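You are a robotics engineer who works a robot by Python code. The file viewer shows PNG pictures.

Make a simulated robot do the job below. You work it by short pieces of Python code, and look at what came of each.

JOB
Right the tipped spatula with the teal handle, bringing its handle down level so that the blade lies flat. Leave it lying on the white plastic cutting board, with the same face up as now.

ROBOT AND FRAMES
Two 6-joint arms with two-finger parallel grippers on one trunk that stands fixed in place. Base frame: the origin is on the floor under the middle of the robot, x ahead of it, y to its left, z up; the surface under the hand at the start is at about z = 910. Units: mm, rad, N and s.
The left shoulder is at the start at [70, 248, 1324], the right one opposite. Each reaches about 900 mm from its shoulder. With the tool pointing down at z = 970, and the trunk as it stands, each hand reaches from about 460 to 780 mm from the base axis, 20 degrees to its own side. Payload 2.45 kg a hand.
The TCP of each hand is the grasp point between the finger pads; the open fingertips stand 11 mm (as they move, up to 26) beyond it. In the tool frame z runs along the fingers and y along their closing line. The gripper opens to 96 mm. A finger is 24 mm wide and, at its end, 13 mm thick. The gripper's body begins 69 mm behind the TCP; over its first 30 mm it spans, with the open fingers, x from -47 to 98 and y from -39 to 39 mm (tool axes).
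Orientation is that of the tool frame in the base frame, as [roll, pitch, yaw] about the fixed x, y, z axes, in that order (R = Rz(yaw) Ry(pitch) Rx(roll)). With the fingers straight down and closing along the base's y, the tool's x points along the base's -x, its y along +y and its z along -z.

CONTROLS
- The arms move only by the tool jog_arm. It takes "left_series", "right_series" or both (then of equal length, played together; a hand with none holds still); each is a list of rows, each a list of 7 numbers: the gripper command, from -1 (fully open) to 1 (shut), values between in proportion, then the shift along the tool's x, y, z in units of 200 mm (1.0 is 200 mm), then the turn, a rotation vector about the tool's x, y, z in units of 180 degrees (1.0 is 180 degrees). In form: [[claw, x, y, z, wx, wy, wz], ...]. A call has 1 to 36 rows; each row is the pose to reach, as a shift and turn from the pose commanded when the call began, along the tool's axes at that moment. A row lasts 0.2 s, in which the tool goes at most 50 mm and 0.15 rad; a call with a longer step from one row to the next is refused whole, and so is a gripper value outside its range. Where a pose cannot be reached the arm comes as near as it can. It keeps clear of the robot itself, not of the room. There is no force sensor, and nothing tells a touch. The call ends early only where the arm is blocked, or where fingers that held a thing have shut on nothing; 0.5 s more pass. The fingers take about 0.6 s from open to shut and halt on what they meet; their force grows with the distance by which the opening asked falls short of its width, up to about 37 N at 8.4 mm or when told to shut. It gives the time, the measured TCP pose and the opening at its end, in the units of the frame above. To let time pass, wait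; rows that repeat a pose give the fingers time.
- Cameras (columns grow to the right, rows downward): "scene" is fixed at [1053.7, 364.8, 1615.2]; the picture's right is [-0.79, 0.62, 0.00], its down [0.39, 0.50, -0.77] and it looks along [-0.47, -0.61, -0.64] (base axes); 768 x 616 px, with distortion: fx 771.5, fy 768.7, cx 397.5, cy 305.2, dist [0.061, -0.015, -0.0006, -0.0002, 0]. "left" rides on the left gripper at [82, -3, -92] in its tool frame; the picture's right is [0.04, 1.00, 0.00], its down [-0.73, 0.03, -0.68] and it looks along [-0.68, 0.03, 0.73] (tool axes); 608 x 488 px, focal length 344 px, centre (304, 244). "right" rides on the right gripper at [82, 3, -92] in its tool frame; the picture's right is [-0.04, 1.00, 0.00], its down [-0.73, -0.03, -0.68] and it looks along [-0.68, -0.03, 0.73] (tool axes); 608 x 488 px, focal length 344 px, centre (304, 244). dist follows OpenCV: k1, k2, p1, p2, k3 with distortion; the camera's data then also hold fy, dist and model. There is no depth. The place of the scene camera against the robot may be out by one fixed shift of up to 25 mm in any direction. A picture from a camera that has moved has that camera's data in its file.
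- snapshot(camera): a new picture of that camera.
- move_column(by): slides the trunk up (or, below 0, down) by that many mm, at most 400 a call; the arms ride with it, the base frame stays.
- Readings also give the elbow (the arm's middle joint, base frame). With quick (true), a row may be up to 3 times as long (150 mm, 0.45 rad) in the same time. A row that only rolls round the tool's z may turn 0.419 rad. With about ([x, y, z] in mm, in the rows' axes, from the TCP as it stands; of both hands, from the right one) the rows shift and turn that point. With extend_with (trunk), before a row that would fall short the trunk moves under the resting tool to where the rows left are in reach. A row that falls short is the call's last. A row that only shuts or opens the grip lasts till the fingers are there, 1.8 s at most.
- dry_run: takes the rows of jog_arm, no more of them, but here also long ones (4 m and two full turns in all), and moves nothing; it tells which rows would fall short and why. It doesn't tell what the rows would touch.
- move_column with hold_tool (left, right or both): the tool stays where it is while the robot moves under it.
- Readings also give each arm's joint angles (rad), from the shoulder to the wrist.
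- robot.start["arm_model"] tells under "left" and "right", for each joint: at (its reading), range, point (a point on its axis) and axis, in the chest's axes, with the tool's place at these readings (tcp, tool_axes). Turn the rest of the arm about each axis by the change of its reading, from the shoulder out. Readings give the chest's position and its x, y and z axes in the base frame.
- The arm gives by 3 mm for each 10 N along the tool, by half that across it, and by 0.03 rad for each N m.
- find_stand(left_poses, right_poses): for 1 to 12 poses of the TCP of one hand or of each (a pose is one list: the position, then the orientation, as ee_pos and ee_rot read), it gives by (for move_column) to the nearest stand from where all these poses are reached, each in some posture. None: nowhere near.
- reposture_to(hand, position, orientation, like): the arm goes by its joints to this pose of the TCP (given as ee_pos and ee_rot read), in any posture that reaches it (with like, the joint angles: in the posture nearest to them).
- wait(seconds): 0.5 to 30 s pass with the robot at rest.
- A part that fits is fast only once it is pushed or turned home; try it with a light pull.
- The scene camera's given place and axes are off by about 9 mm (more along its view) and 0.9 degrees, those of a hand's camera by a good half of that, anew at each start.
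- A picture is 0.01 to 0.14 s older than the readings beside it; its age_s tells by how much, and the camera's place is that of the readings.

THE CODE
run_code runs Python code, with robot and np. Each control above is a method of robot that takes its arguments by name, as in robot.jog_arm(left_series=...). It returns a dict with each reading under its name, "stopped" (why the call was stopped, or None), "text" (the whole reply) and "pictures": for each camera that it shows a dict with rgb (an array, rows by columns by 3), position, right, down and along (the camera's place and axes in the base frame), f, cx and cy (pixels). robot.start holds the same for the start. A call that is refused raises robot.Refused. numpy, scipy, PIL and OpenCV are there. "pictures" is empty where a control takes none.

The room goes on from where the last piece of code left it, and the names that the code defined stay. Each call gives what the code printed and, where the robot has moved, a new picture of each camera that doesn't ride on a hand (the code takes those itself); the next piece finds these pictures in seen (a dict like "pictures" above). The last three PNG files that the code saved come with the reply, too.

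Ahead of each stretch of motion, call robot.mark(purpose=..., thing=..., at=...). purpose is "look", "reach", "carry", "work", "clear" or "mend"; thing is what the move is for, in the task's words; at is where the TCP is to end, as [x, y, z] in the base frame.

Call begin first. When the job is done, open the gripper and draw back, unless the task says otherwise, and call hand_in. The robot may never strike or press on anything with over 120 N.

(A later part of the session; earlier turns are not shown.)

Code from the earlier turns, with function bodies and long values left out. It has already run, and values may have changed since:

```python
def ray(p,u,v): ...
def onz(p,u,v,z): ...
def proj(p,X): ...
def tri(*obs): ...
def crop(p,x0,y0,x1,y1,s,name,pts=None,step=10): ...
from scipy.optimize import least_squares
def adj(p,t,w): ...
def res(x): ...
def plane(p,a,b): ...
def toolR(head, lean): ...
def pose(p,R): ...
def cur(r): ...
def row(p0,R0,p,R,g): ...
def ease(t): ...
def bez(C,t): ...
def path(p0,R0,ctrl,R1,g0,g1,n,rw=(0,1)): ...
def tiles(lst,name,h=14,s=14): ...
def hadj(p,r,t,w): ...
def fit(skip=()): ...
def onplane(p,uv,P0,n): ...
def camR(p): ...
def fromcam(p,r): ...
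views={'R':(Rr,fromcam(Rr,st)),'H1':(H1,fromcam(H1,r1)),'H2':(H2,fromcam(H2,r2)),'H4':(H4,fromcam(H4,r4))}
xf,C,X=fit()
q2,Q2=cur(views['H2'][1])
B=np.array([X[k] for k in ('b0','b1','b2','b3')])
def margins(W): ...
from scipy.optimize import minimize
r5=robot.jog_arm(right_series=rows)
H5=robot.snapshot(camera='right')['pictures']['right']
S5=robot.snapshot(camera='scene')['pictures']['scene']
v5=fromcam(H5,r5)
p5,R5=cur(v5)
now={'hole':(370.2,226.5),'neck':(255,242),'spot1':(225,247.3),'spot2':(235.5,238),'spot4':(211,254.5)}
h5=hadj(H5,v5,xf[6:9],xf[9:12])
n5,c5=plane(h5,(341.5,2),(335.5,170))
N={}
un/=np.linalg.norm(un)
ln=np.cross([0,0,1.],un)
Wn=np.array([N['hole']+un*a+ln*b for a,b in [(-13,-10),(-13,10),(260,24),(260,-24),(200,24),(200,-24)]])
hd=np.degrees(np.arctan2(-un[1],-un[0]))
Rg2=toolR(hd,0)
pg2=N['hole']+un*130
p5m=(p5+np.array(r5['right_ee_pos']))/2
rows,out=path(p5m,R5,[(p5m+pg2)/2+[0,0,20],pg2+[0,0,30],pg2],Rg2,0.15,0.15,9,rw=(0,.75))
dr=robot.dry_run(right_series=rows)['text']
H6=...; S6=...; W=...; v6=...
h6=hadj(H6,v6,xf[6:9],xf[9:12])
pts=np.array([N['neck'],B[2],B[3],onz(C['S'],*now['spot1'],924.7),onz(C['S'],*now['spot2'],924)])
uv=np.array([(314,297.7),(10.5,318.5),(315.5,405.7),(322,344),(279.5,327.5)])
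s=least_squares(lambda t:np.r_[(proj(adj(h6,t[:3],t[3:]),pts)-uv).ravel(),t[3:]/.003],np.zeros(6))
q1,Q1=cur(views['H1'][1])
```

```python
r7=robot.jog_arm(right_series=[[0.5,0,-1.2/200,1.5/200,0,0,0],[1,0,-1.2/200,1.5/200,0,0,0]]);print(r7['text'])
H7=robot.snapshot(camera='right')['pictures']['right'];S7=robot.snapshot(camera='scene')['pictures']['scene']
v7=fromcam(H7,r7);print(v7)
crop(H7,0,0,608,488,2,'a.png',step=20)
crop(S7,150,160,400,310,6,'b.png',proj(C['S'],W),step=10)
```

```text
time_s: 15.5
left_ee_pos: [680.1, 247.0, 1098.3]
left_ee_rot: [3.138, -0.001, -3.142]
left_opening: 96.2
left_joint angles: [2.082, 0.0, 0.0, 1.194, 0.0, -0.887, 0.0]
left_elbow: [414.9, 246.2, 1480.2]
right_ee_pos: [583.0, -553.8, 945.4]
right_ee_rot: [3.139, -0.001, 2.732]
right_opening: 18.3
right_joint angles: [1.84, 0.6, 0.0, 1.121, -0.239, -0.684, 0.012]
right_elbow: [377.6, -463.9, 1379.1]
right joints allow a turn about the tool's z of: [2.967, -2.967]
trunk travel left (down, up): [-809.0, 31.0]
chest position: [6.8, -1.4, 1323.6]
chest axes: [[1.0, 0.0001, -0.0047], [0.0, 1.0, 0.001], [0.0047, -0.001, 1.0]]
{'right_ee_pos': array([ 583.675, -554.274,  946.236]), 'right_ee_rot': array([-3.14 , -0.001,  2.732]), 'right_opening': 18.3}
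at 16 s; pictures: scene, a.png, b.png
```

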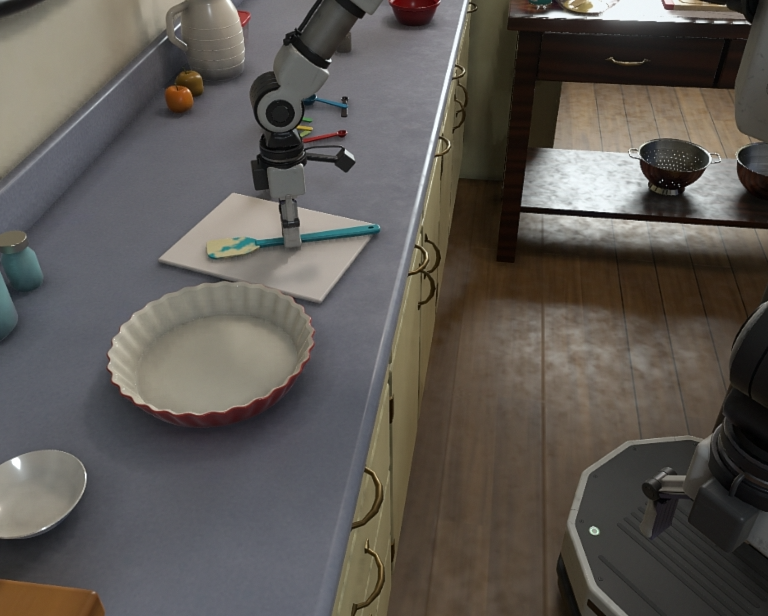

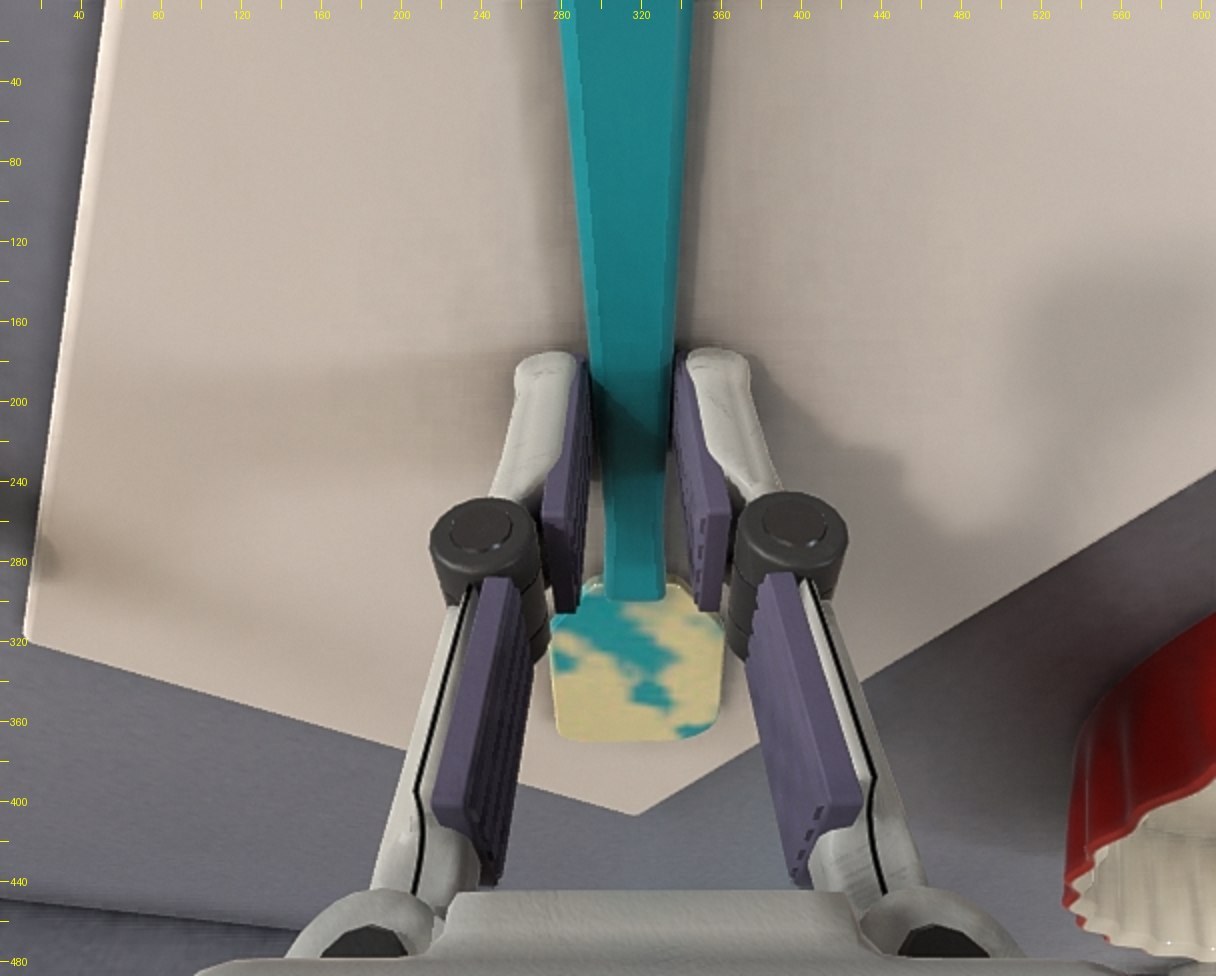

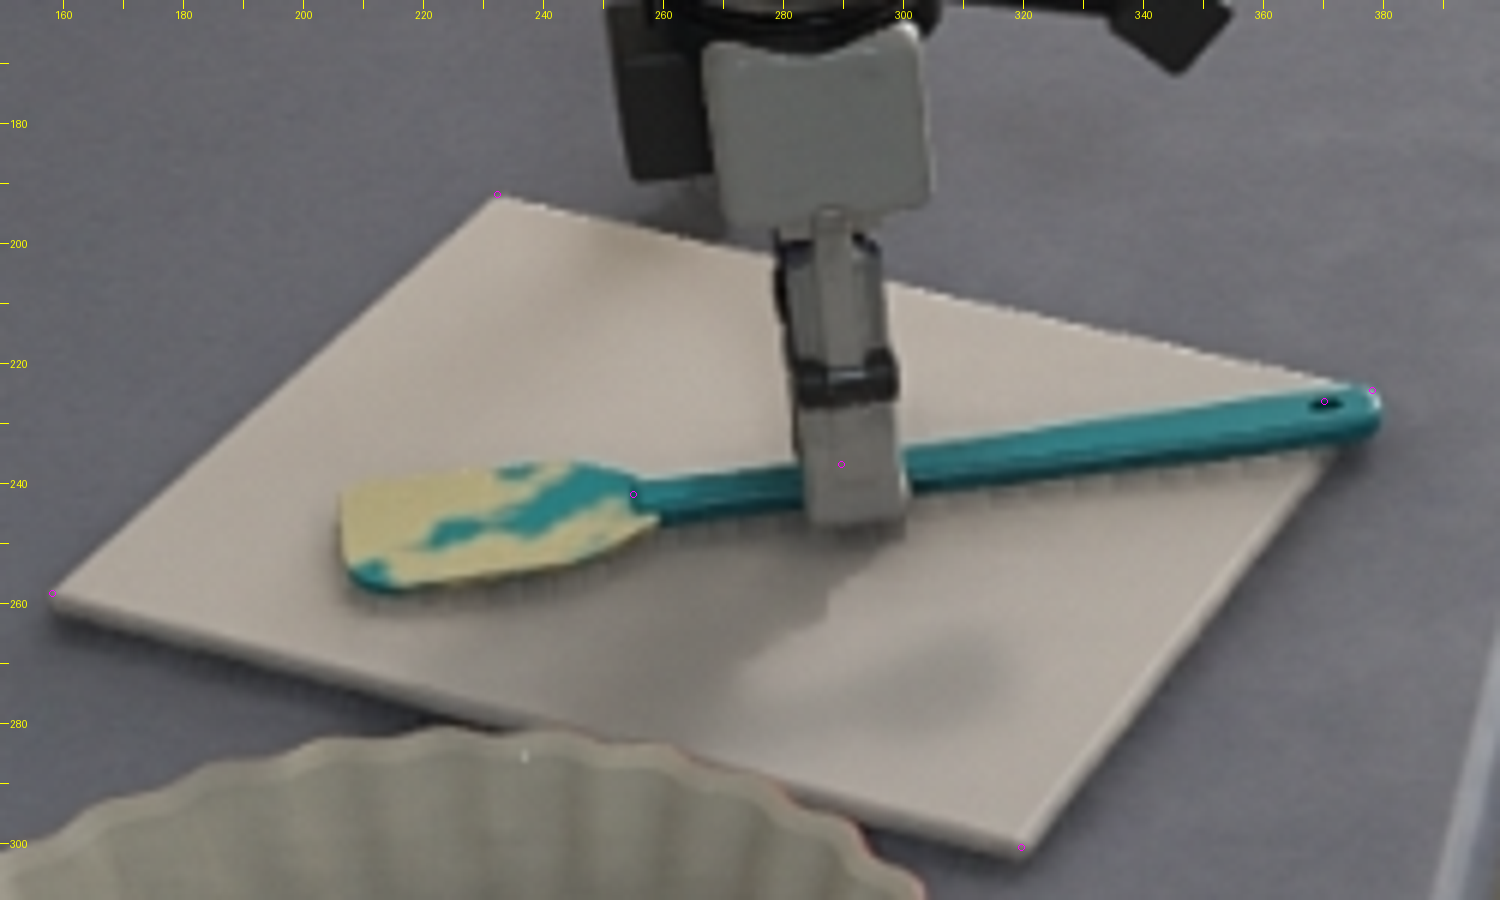

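```python
o=minimize(lambda v:-margins(Wn+np.r_[v,0]).min(),[22,-19],method='Nelder-Mead');print(o.x,o.fun)
sh=np.r_[o.x,0]
p7=(np.array(r7['right_ee_pos'])+v7['right_ee_pos'])/2;R7=toolR(np.degrees(2.732),0)
pe=p7+sh+[0,0,-0.3]
rows,out=path(p7,R7,[p7+[0,0,16],pe+[0,0,16],pe],R7,1,1,8)
robot.mark(purpose="mend",thing="spatula with the teal handle",at=[float(v) for v in pe])
r8=robot.jog_arm(right_series=rows);print(r8['text'])
H8=robot.snapshot(camera='right')['pictures']['right'];S8=robot.snapshot(camera='scene')['pictures']['scene']
crop(H8,0,0,608,488,2,'a.png',step=20)
W8=[N['hole']+sh,N['neck']+sh,onz(C['S'],*now['spot4'],924)+sh]+list(B)
crop(S8,150,160,400,310,6,'b.png',proj(C['S'],W8),step=10)
```

```text
[ 20.245 -19.144] -14.67424638578042
time_s: 17.5
left_ee_pos: [680.0, 246.9, 1098.5]
left_ee_rot: [3.138, -0.001, -3.142]
left_opening: 96.2
left_joint angles: [2.084, 0.0, 0.0, 1.194, 0.0, -0.885, 0.0]
left_elbow: [414.9, 246.2, 1480.2]
right_ee_pos: [603.2, -573.7, 945.6]
right_ee_rot: [-3.139, -0.001, 2.732]
right_opening: 18.3
right_joint angles: [1.758, 0.585, 0.0, 0.937, -0.145, -0.789, -0.066]
right_elbow: [384.8, -455.4, 1354.5]
right joints allow a turn about the tool's z of: [2.967, -2.793]
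trunk travel left (down, up): [-809.0, 31.0]
chest position: [6.8, -1.6, 1323.6]
chest axes: [[1.0, 0.0, -0.0047], [0.0, 1.0, 0.0012], [0.0047, -0.0012, 1.0]]
at 18 s; pictures: scene, a.png, b.png
```

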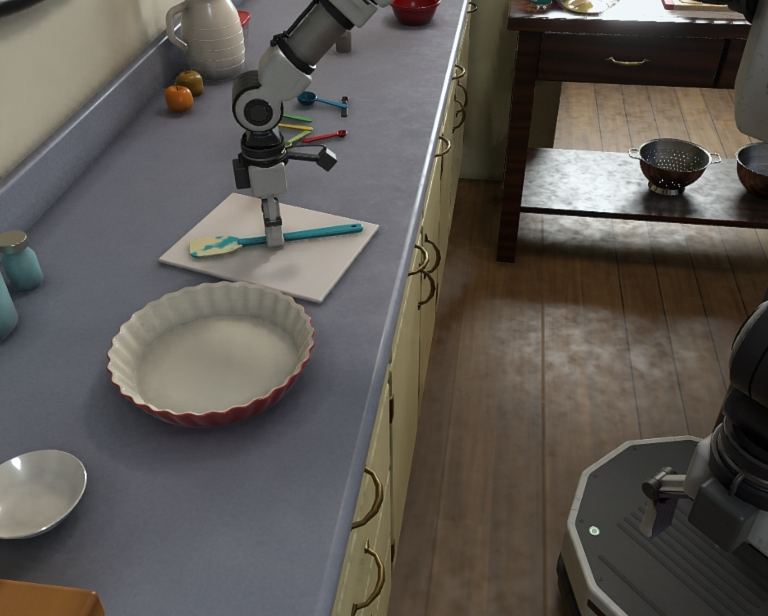

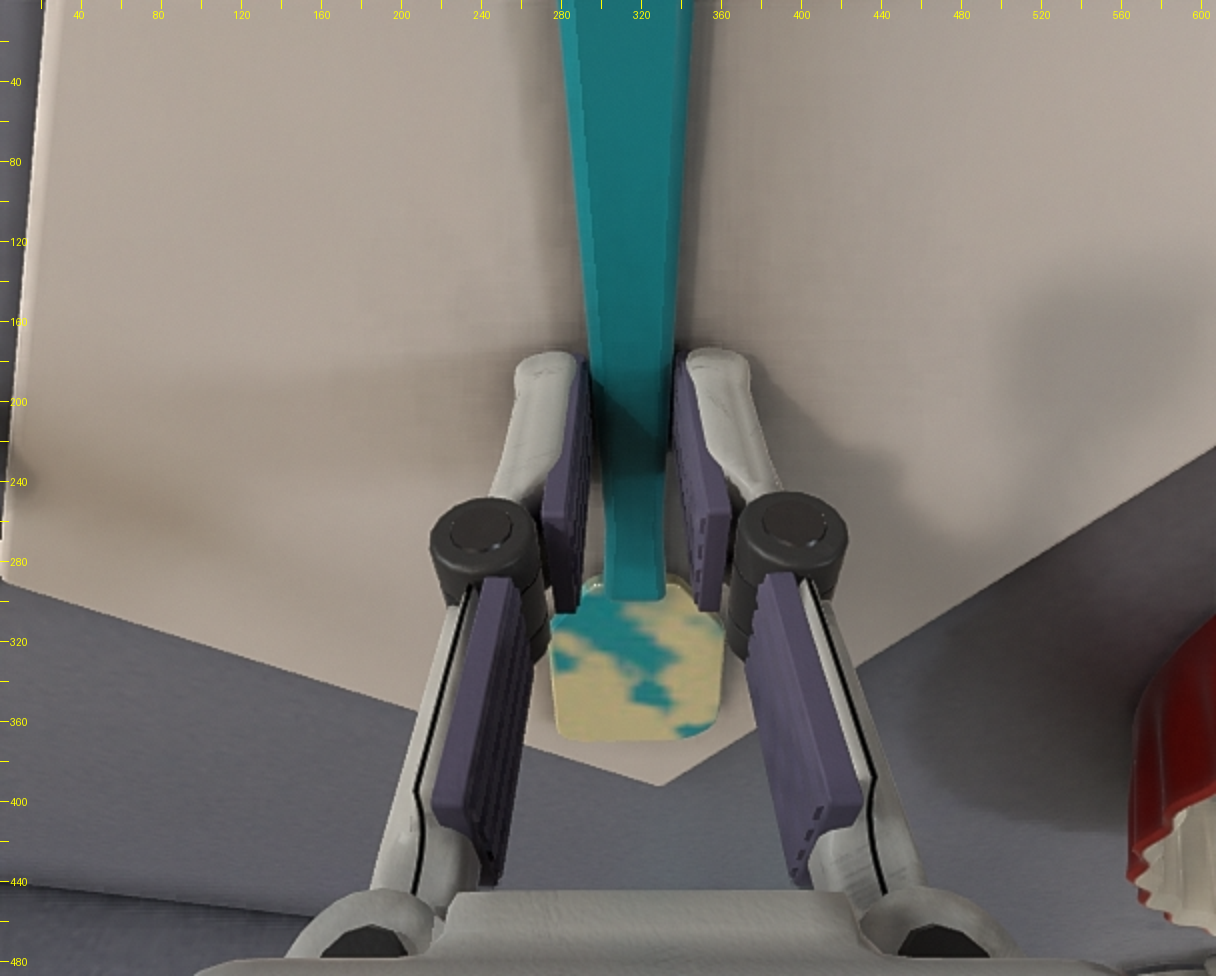

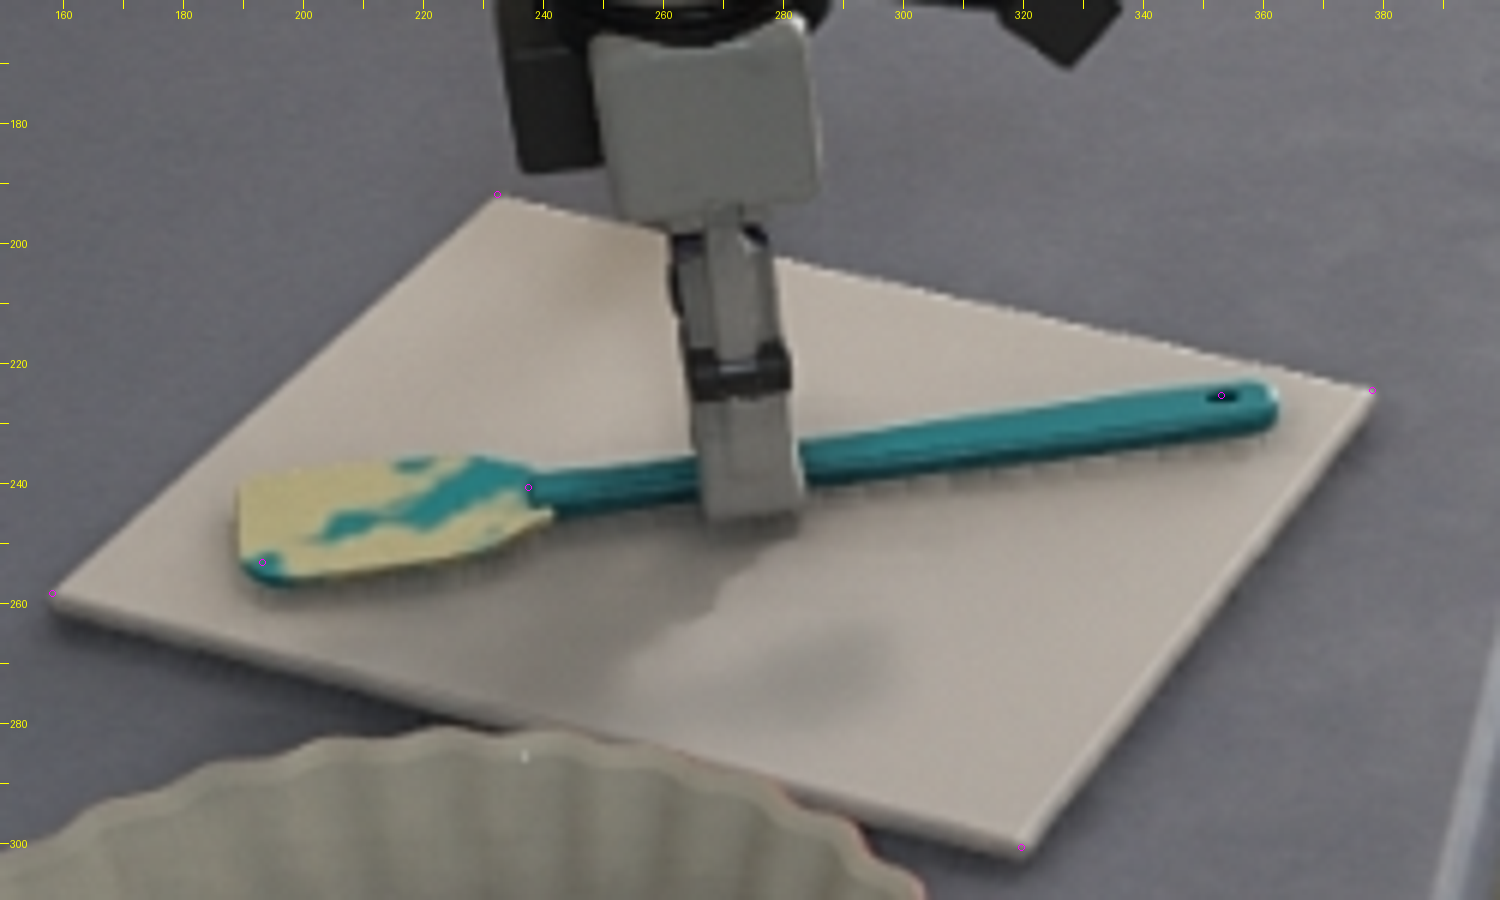

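```python
p8,R8=cur(r8);pu=p8+[-55,35,160]
rows,out=path(p8,R8,[p8+[0,0,100],pu],R8,0,-1,8)
rows=[[0,0,0,0,0,0,0]]+rows
dr=robot.dry_run(right_series=rows)['text'];print(dr)
if 'every row' in dr:
    robot.mark(purpose="clear",thing="spatula with the teal handle",at=[float(v) for v in pu])
    r9=robot.jog_arm(right_series=rows);print(r9['text'])
    H9=robot.snapshot(camera='right')['pictures']['right'];S9=robot.snapshot(camera='scene')['pictures']['scene']
    crop(H9,0,0,608,488,2,'a.png',step=20)
    crop(S9,90,150,400,440,4,'b.png',proj(C['S'],W8+[X['rimA'],X['rimB']]),step=10)
```

```text
every row is in reach
time_s: 20.4
left_ee_pos: [680.2, 246.7, 1098.3]
left_ee_rot: [3.138, -0.003, -3.142]
left_opening: 96.2
left_joint angles: [2.082, 0.0, 0.0, 1.192, 0.0, -0.887, 0.0]
left_elbow: [414.3, 245.6, 1481.8]
right_ee_pos: [546.5, -537.7, 1104.4]
right_ee_rot: [-3.14, 0.002, 2.731]
right_opening: 93.3
right_joint angles: [2.353, 0.719, 0.0, 1.48, -0.668, -0.845, 0.333]
right_elbow: [293.1, -495.2, 1501.4]
right joints allow a turn about the tool's z of: [2.618, -3.316]
trunk travel left (down, up): [-809.0, 31.0]
chest position: [6.7, -1.7, 1323.5]
chest axes: [[1.0, 0.0, -0.0046], [0.0, 1.0, 0.0013], [0.0046, -0.0013, 1.0]]
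at 20 s; pictures: scene, a.png, b.png
```

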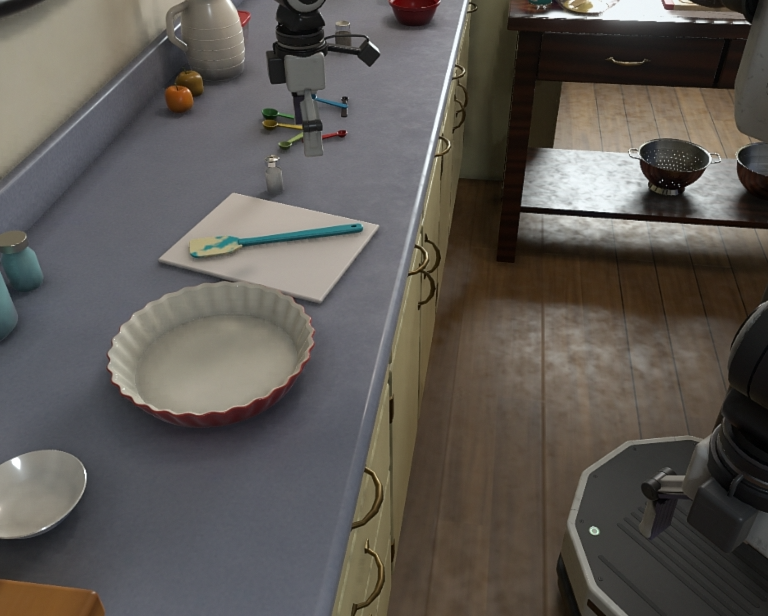

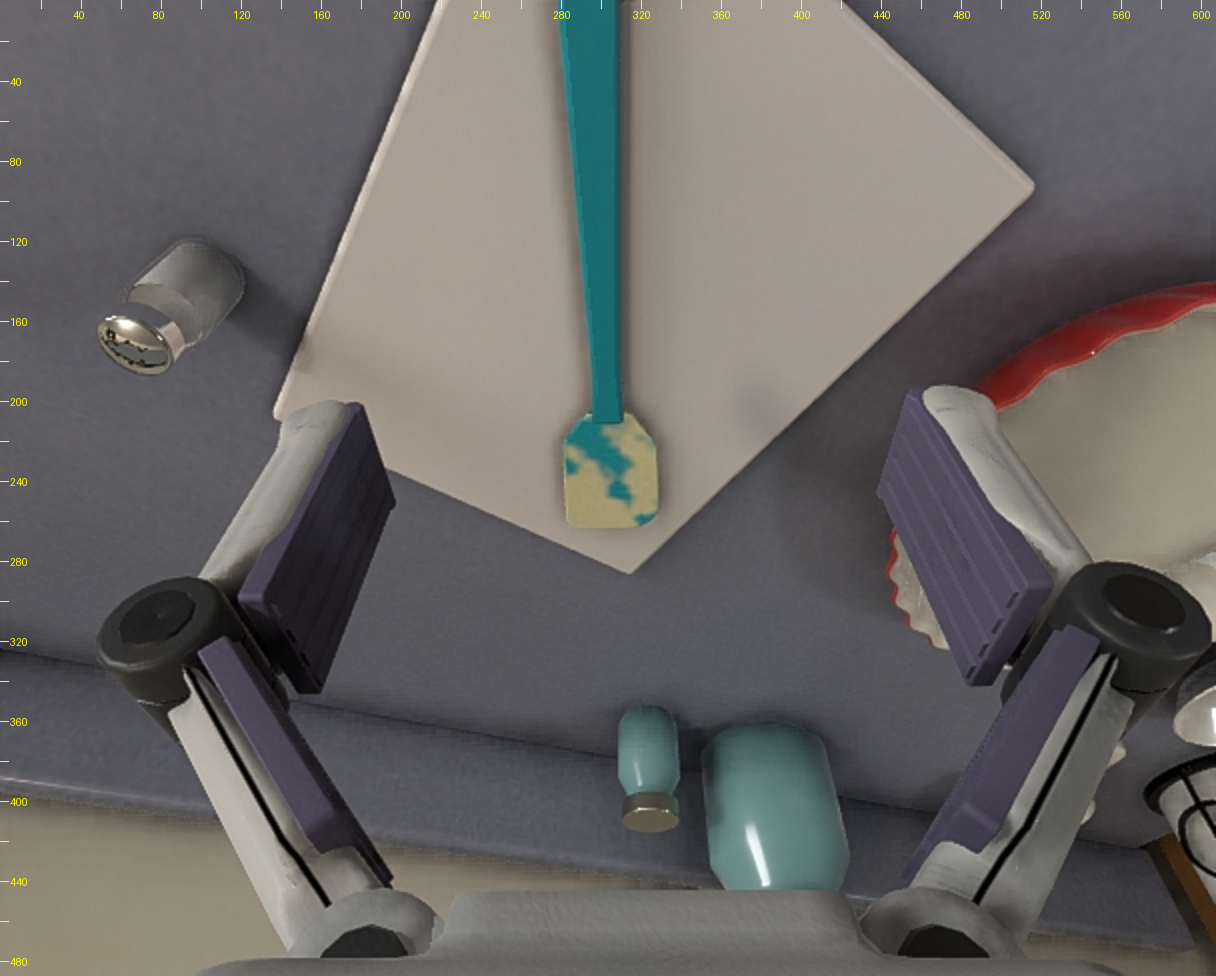

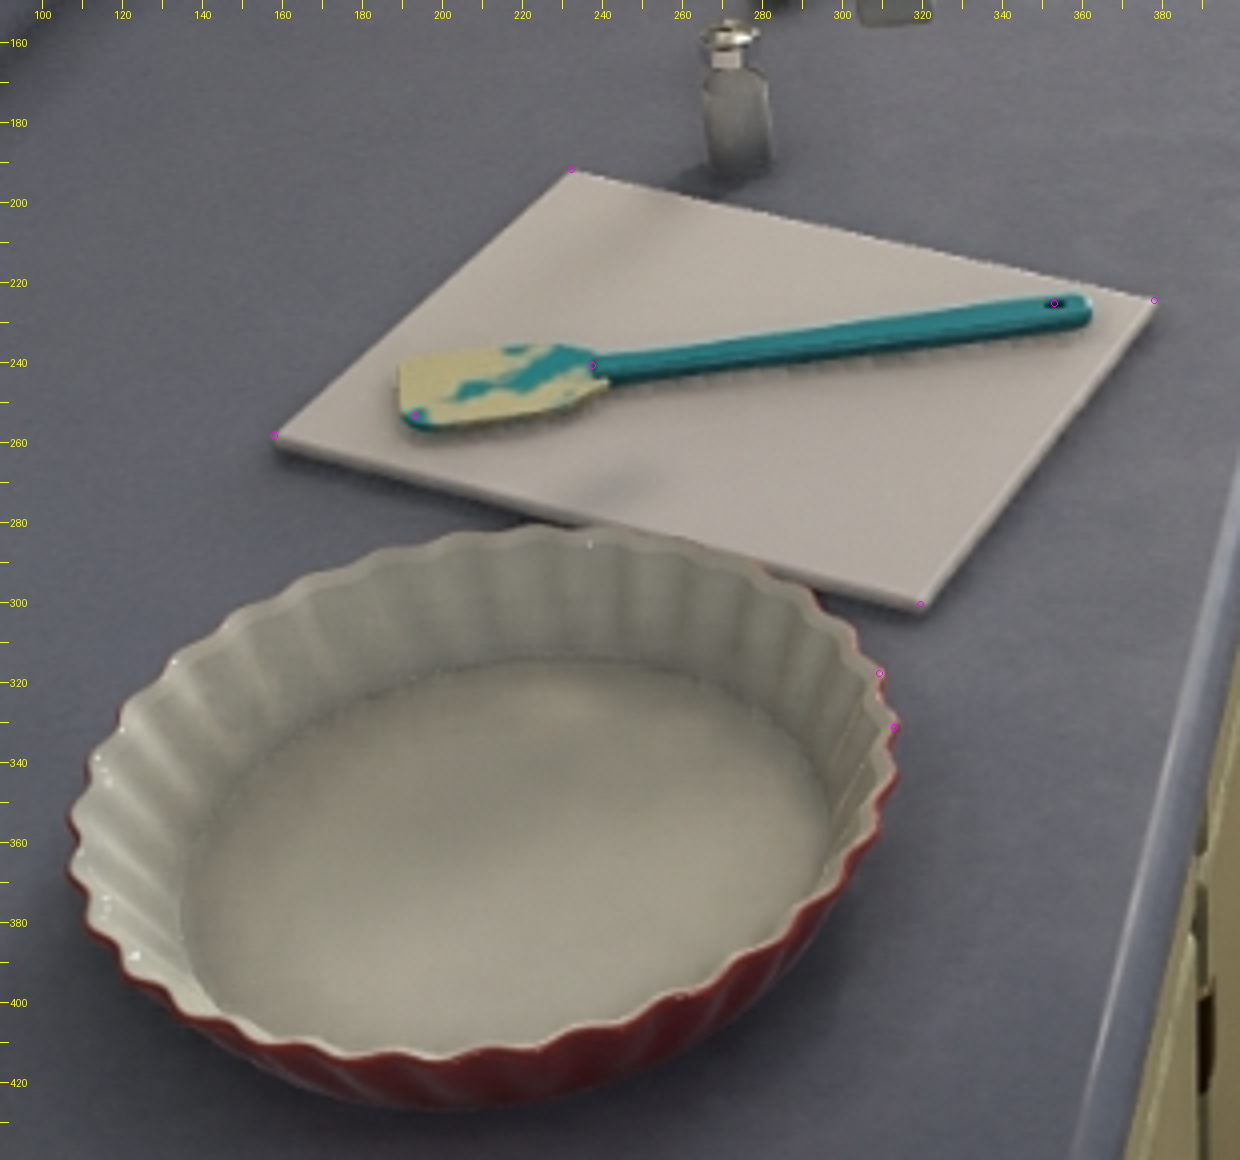

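Request:
hand_in()

```text
Handed in.
```

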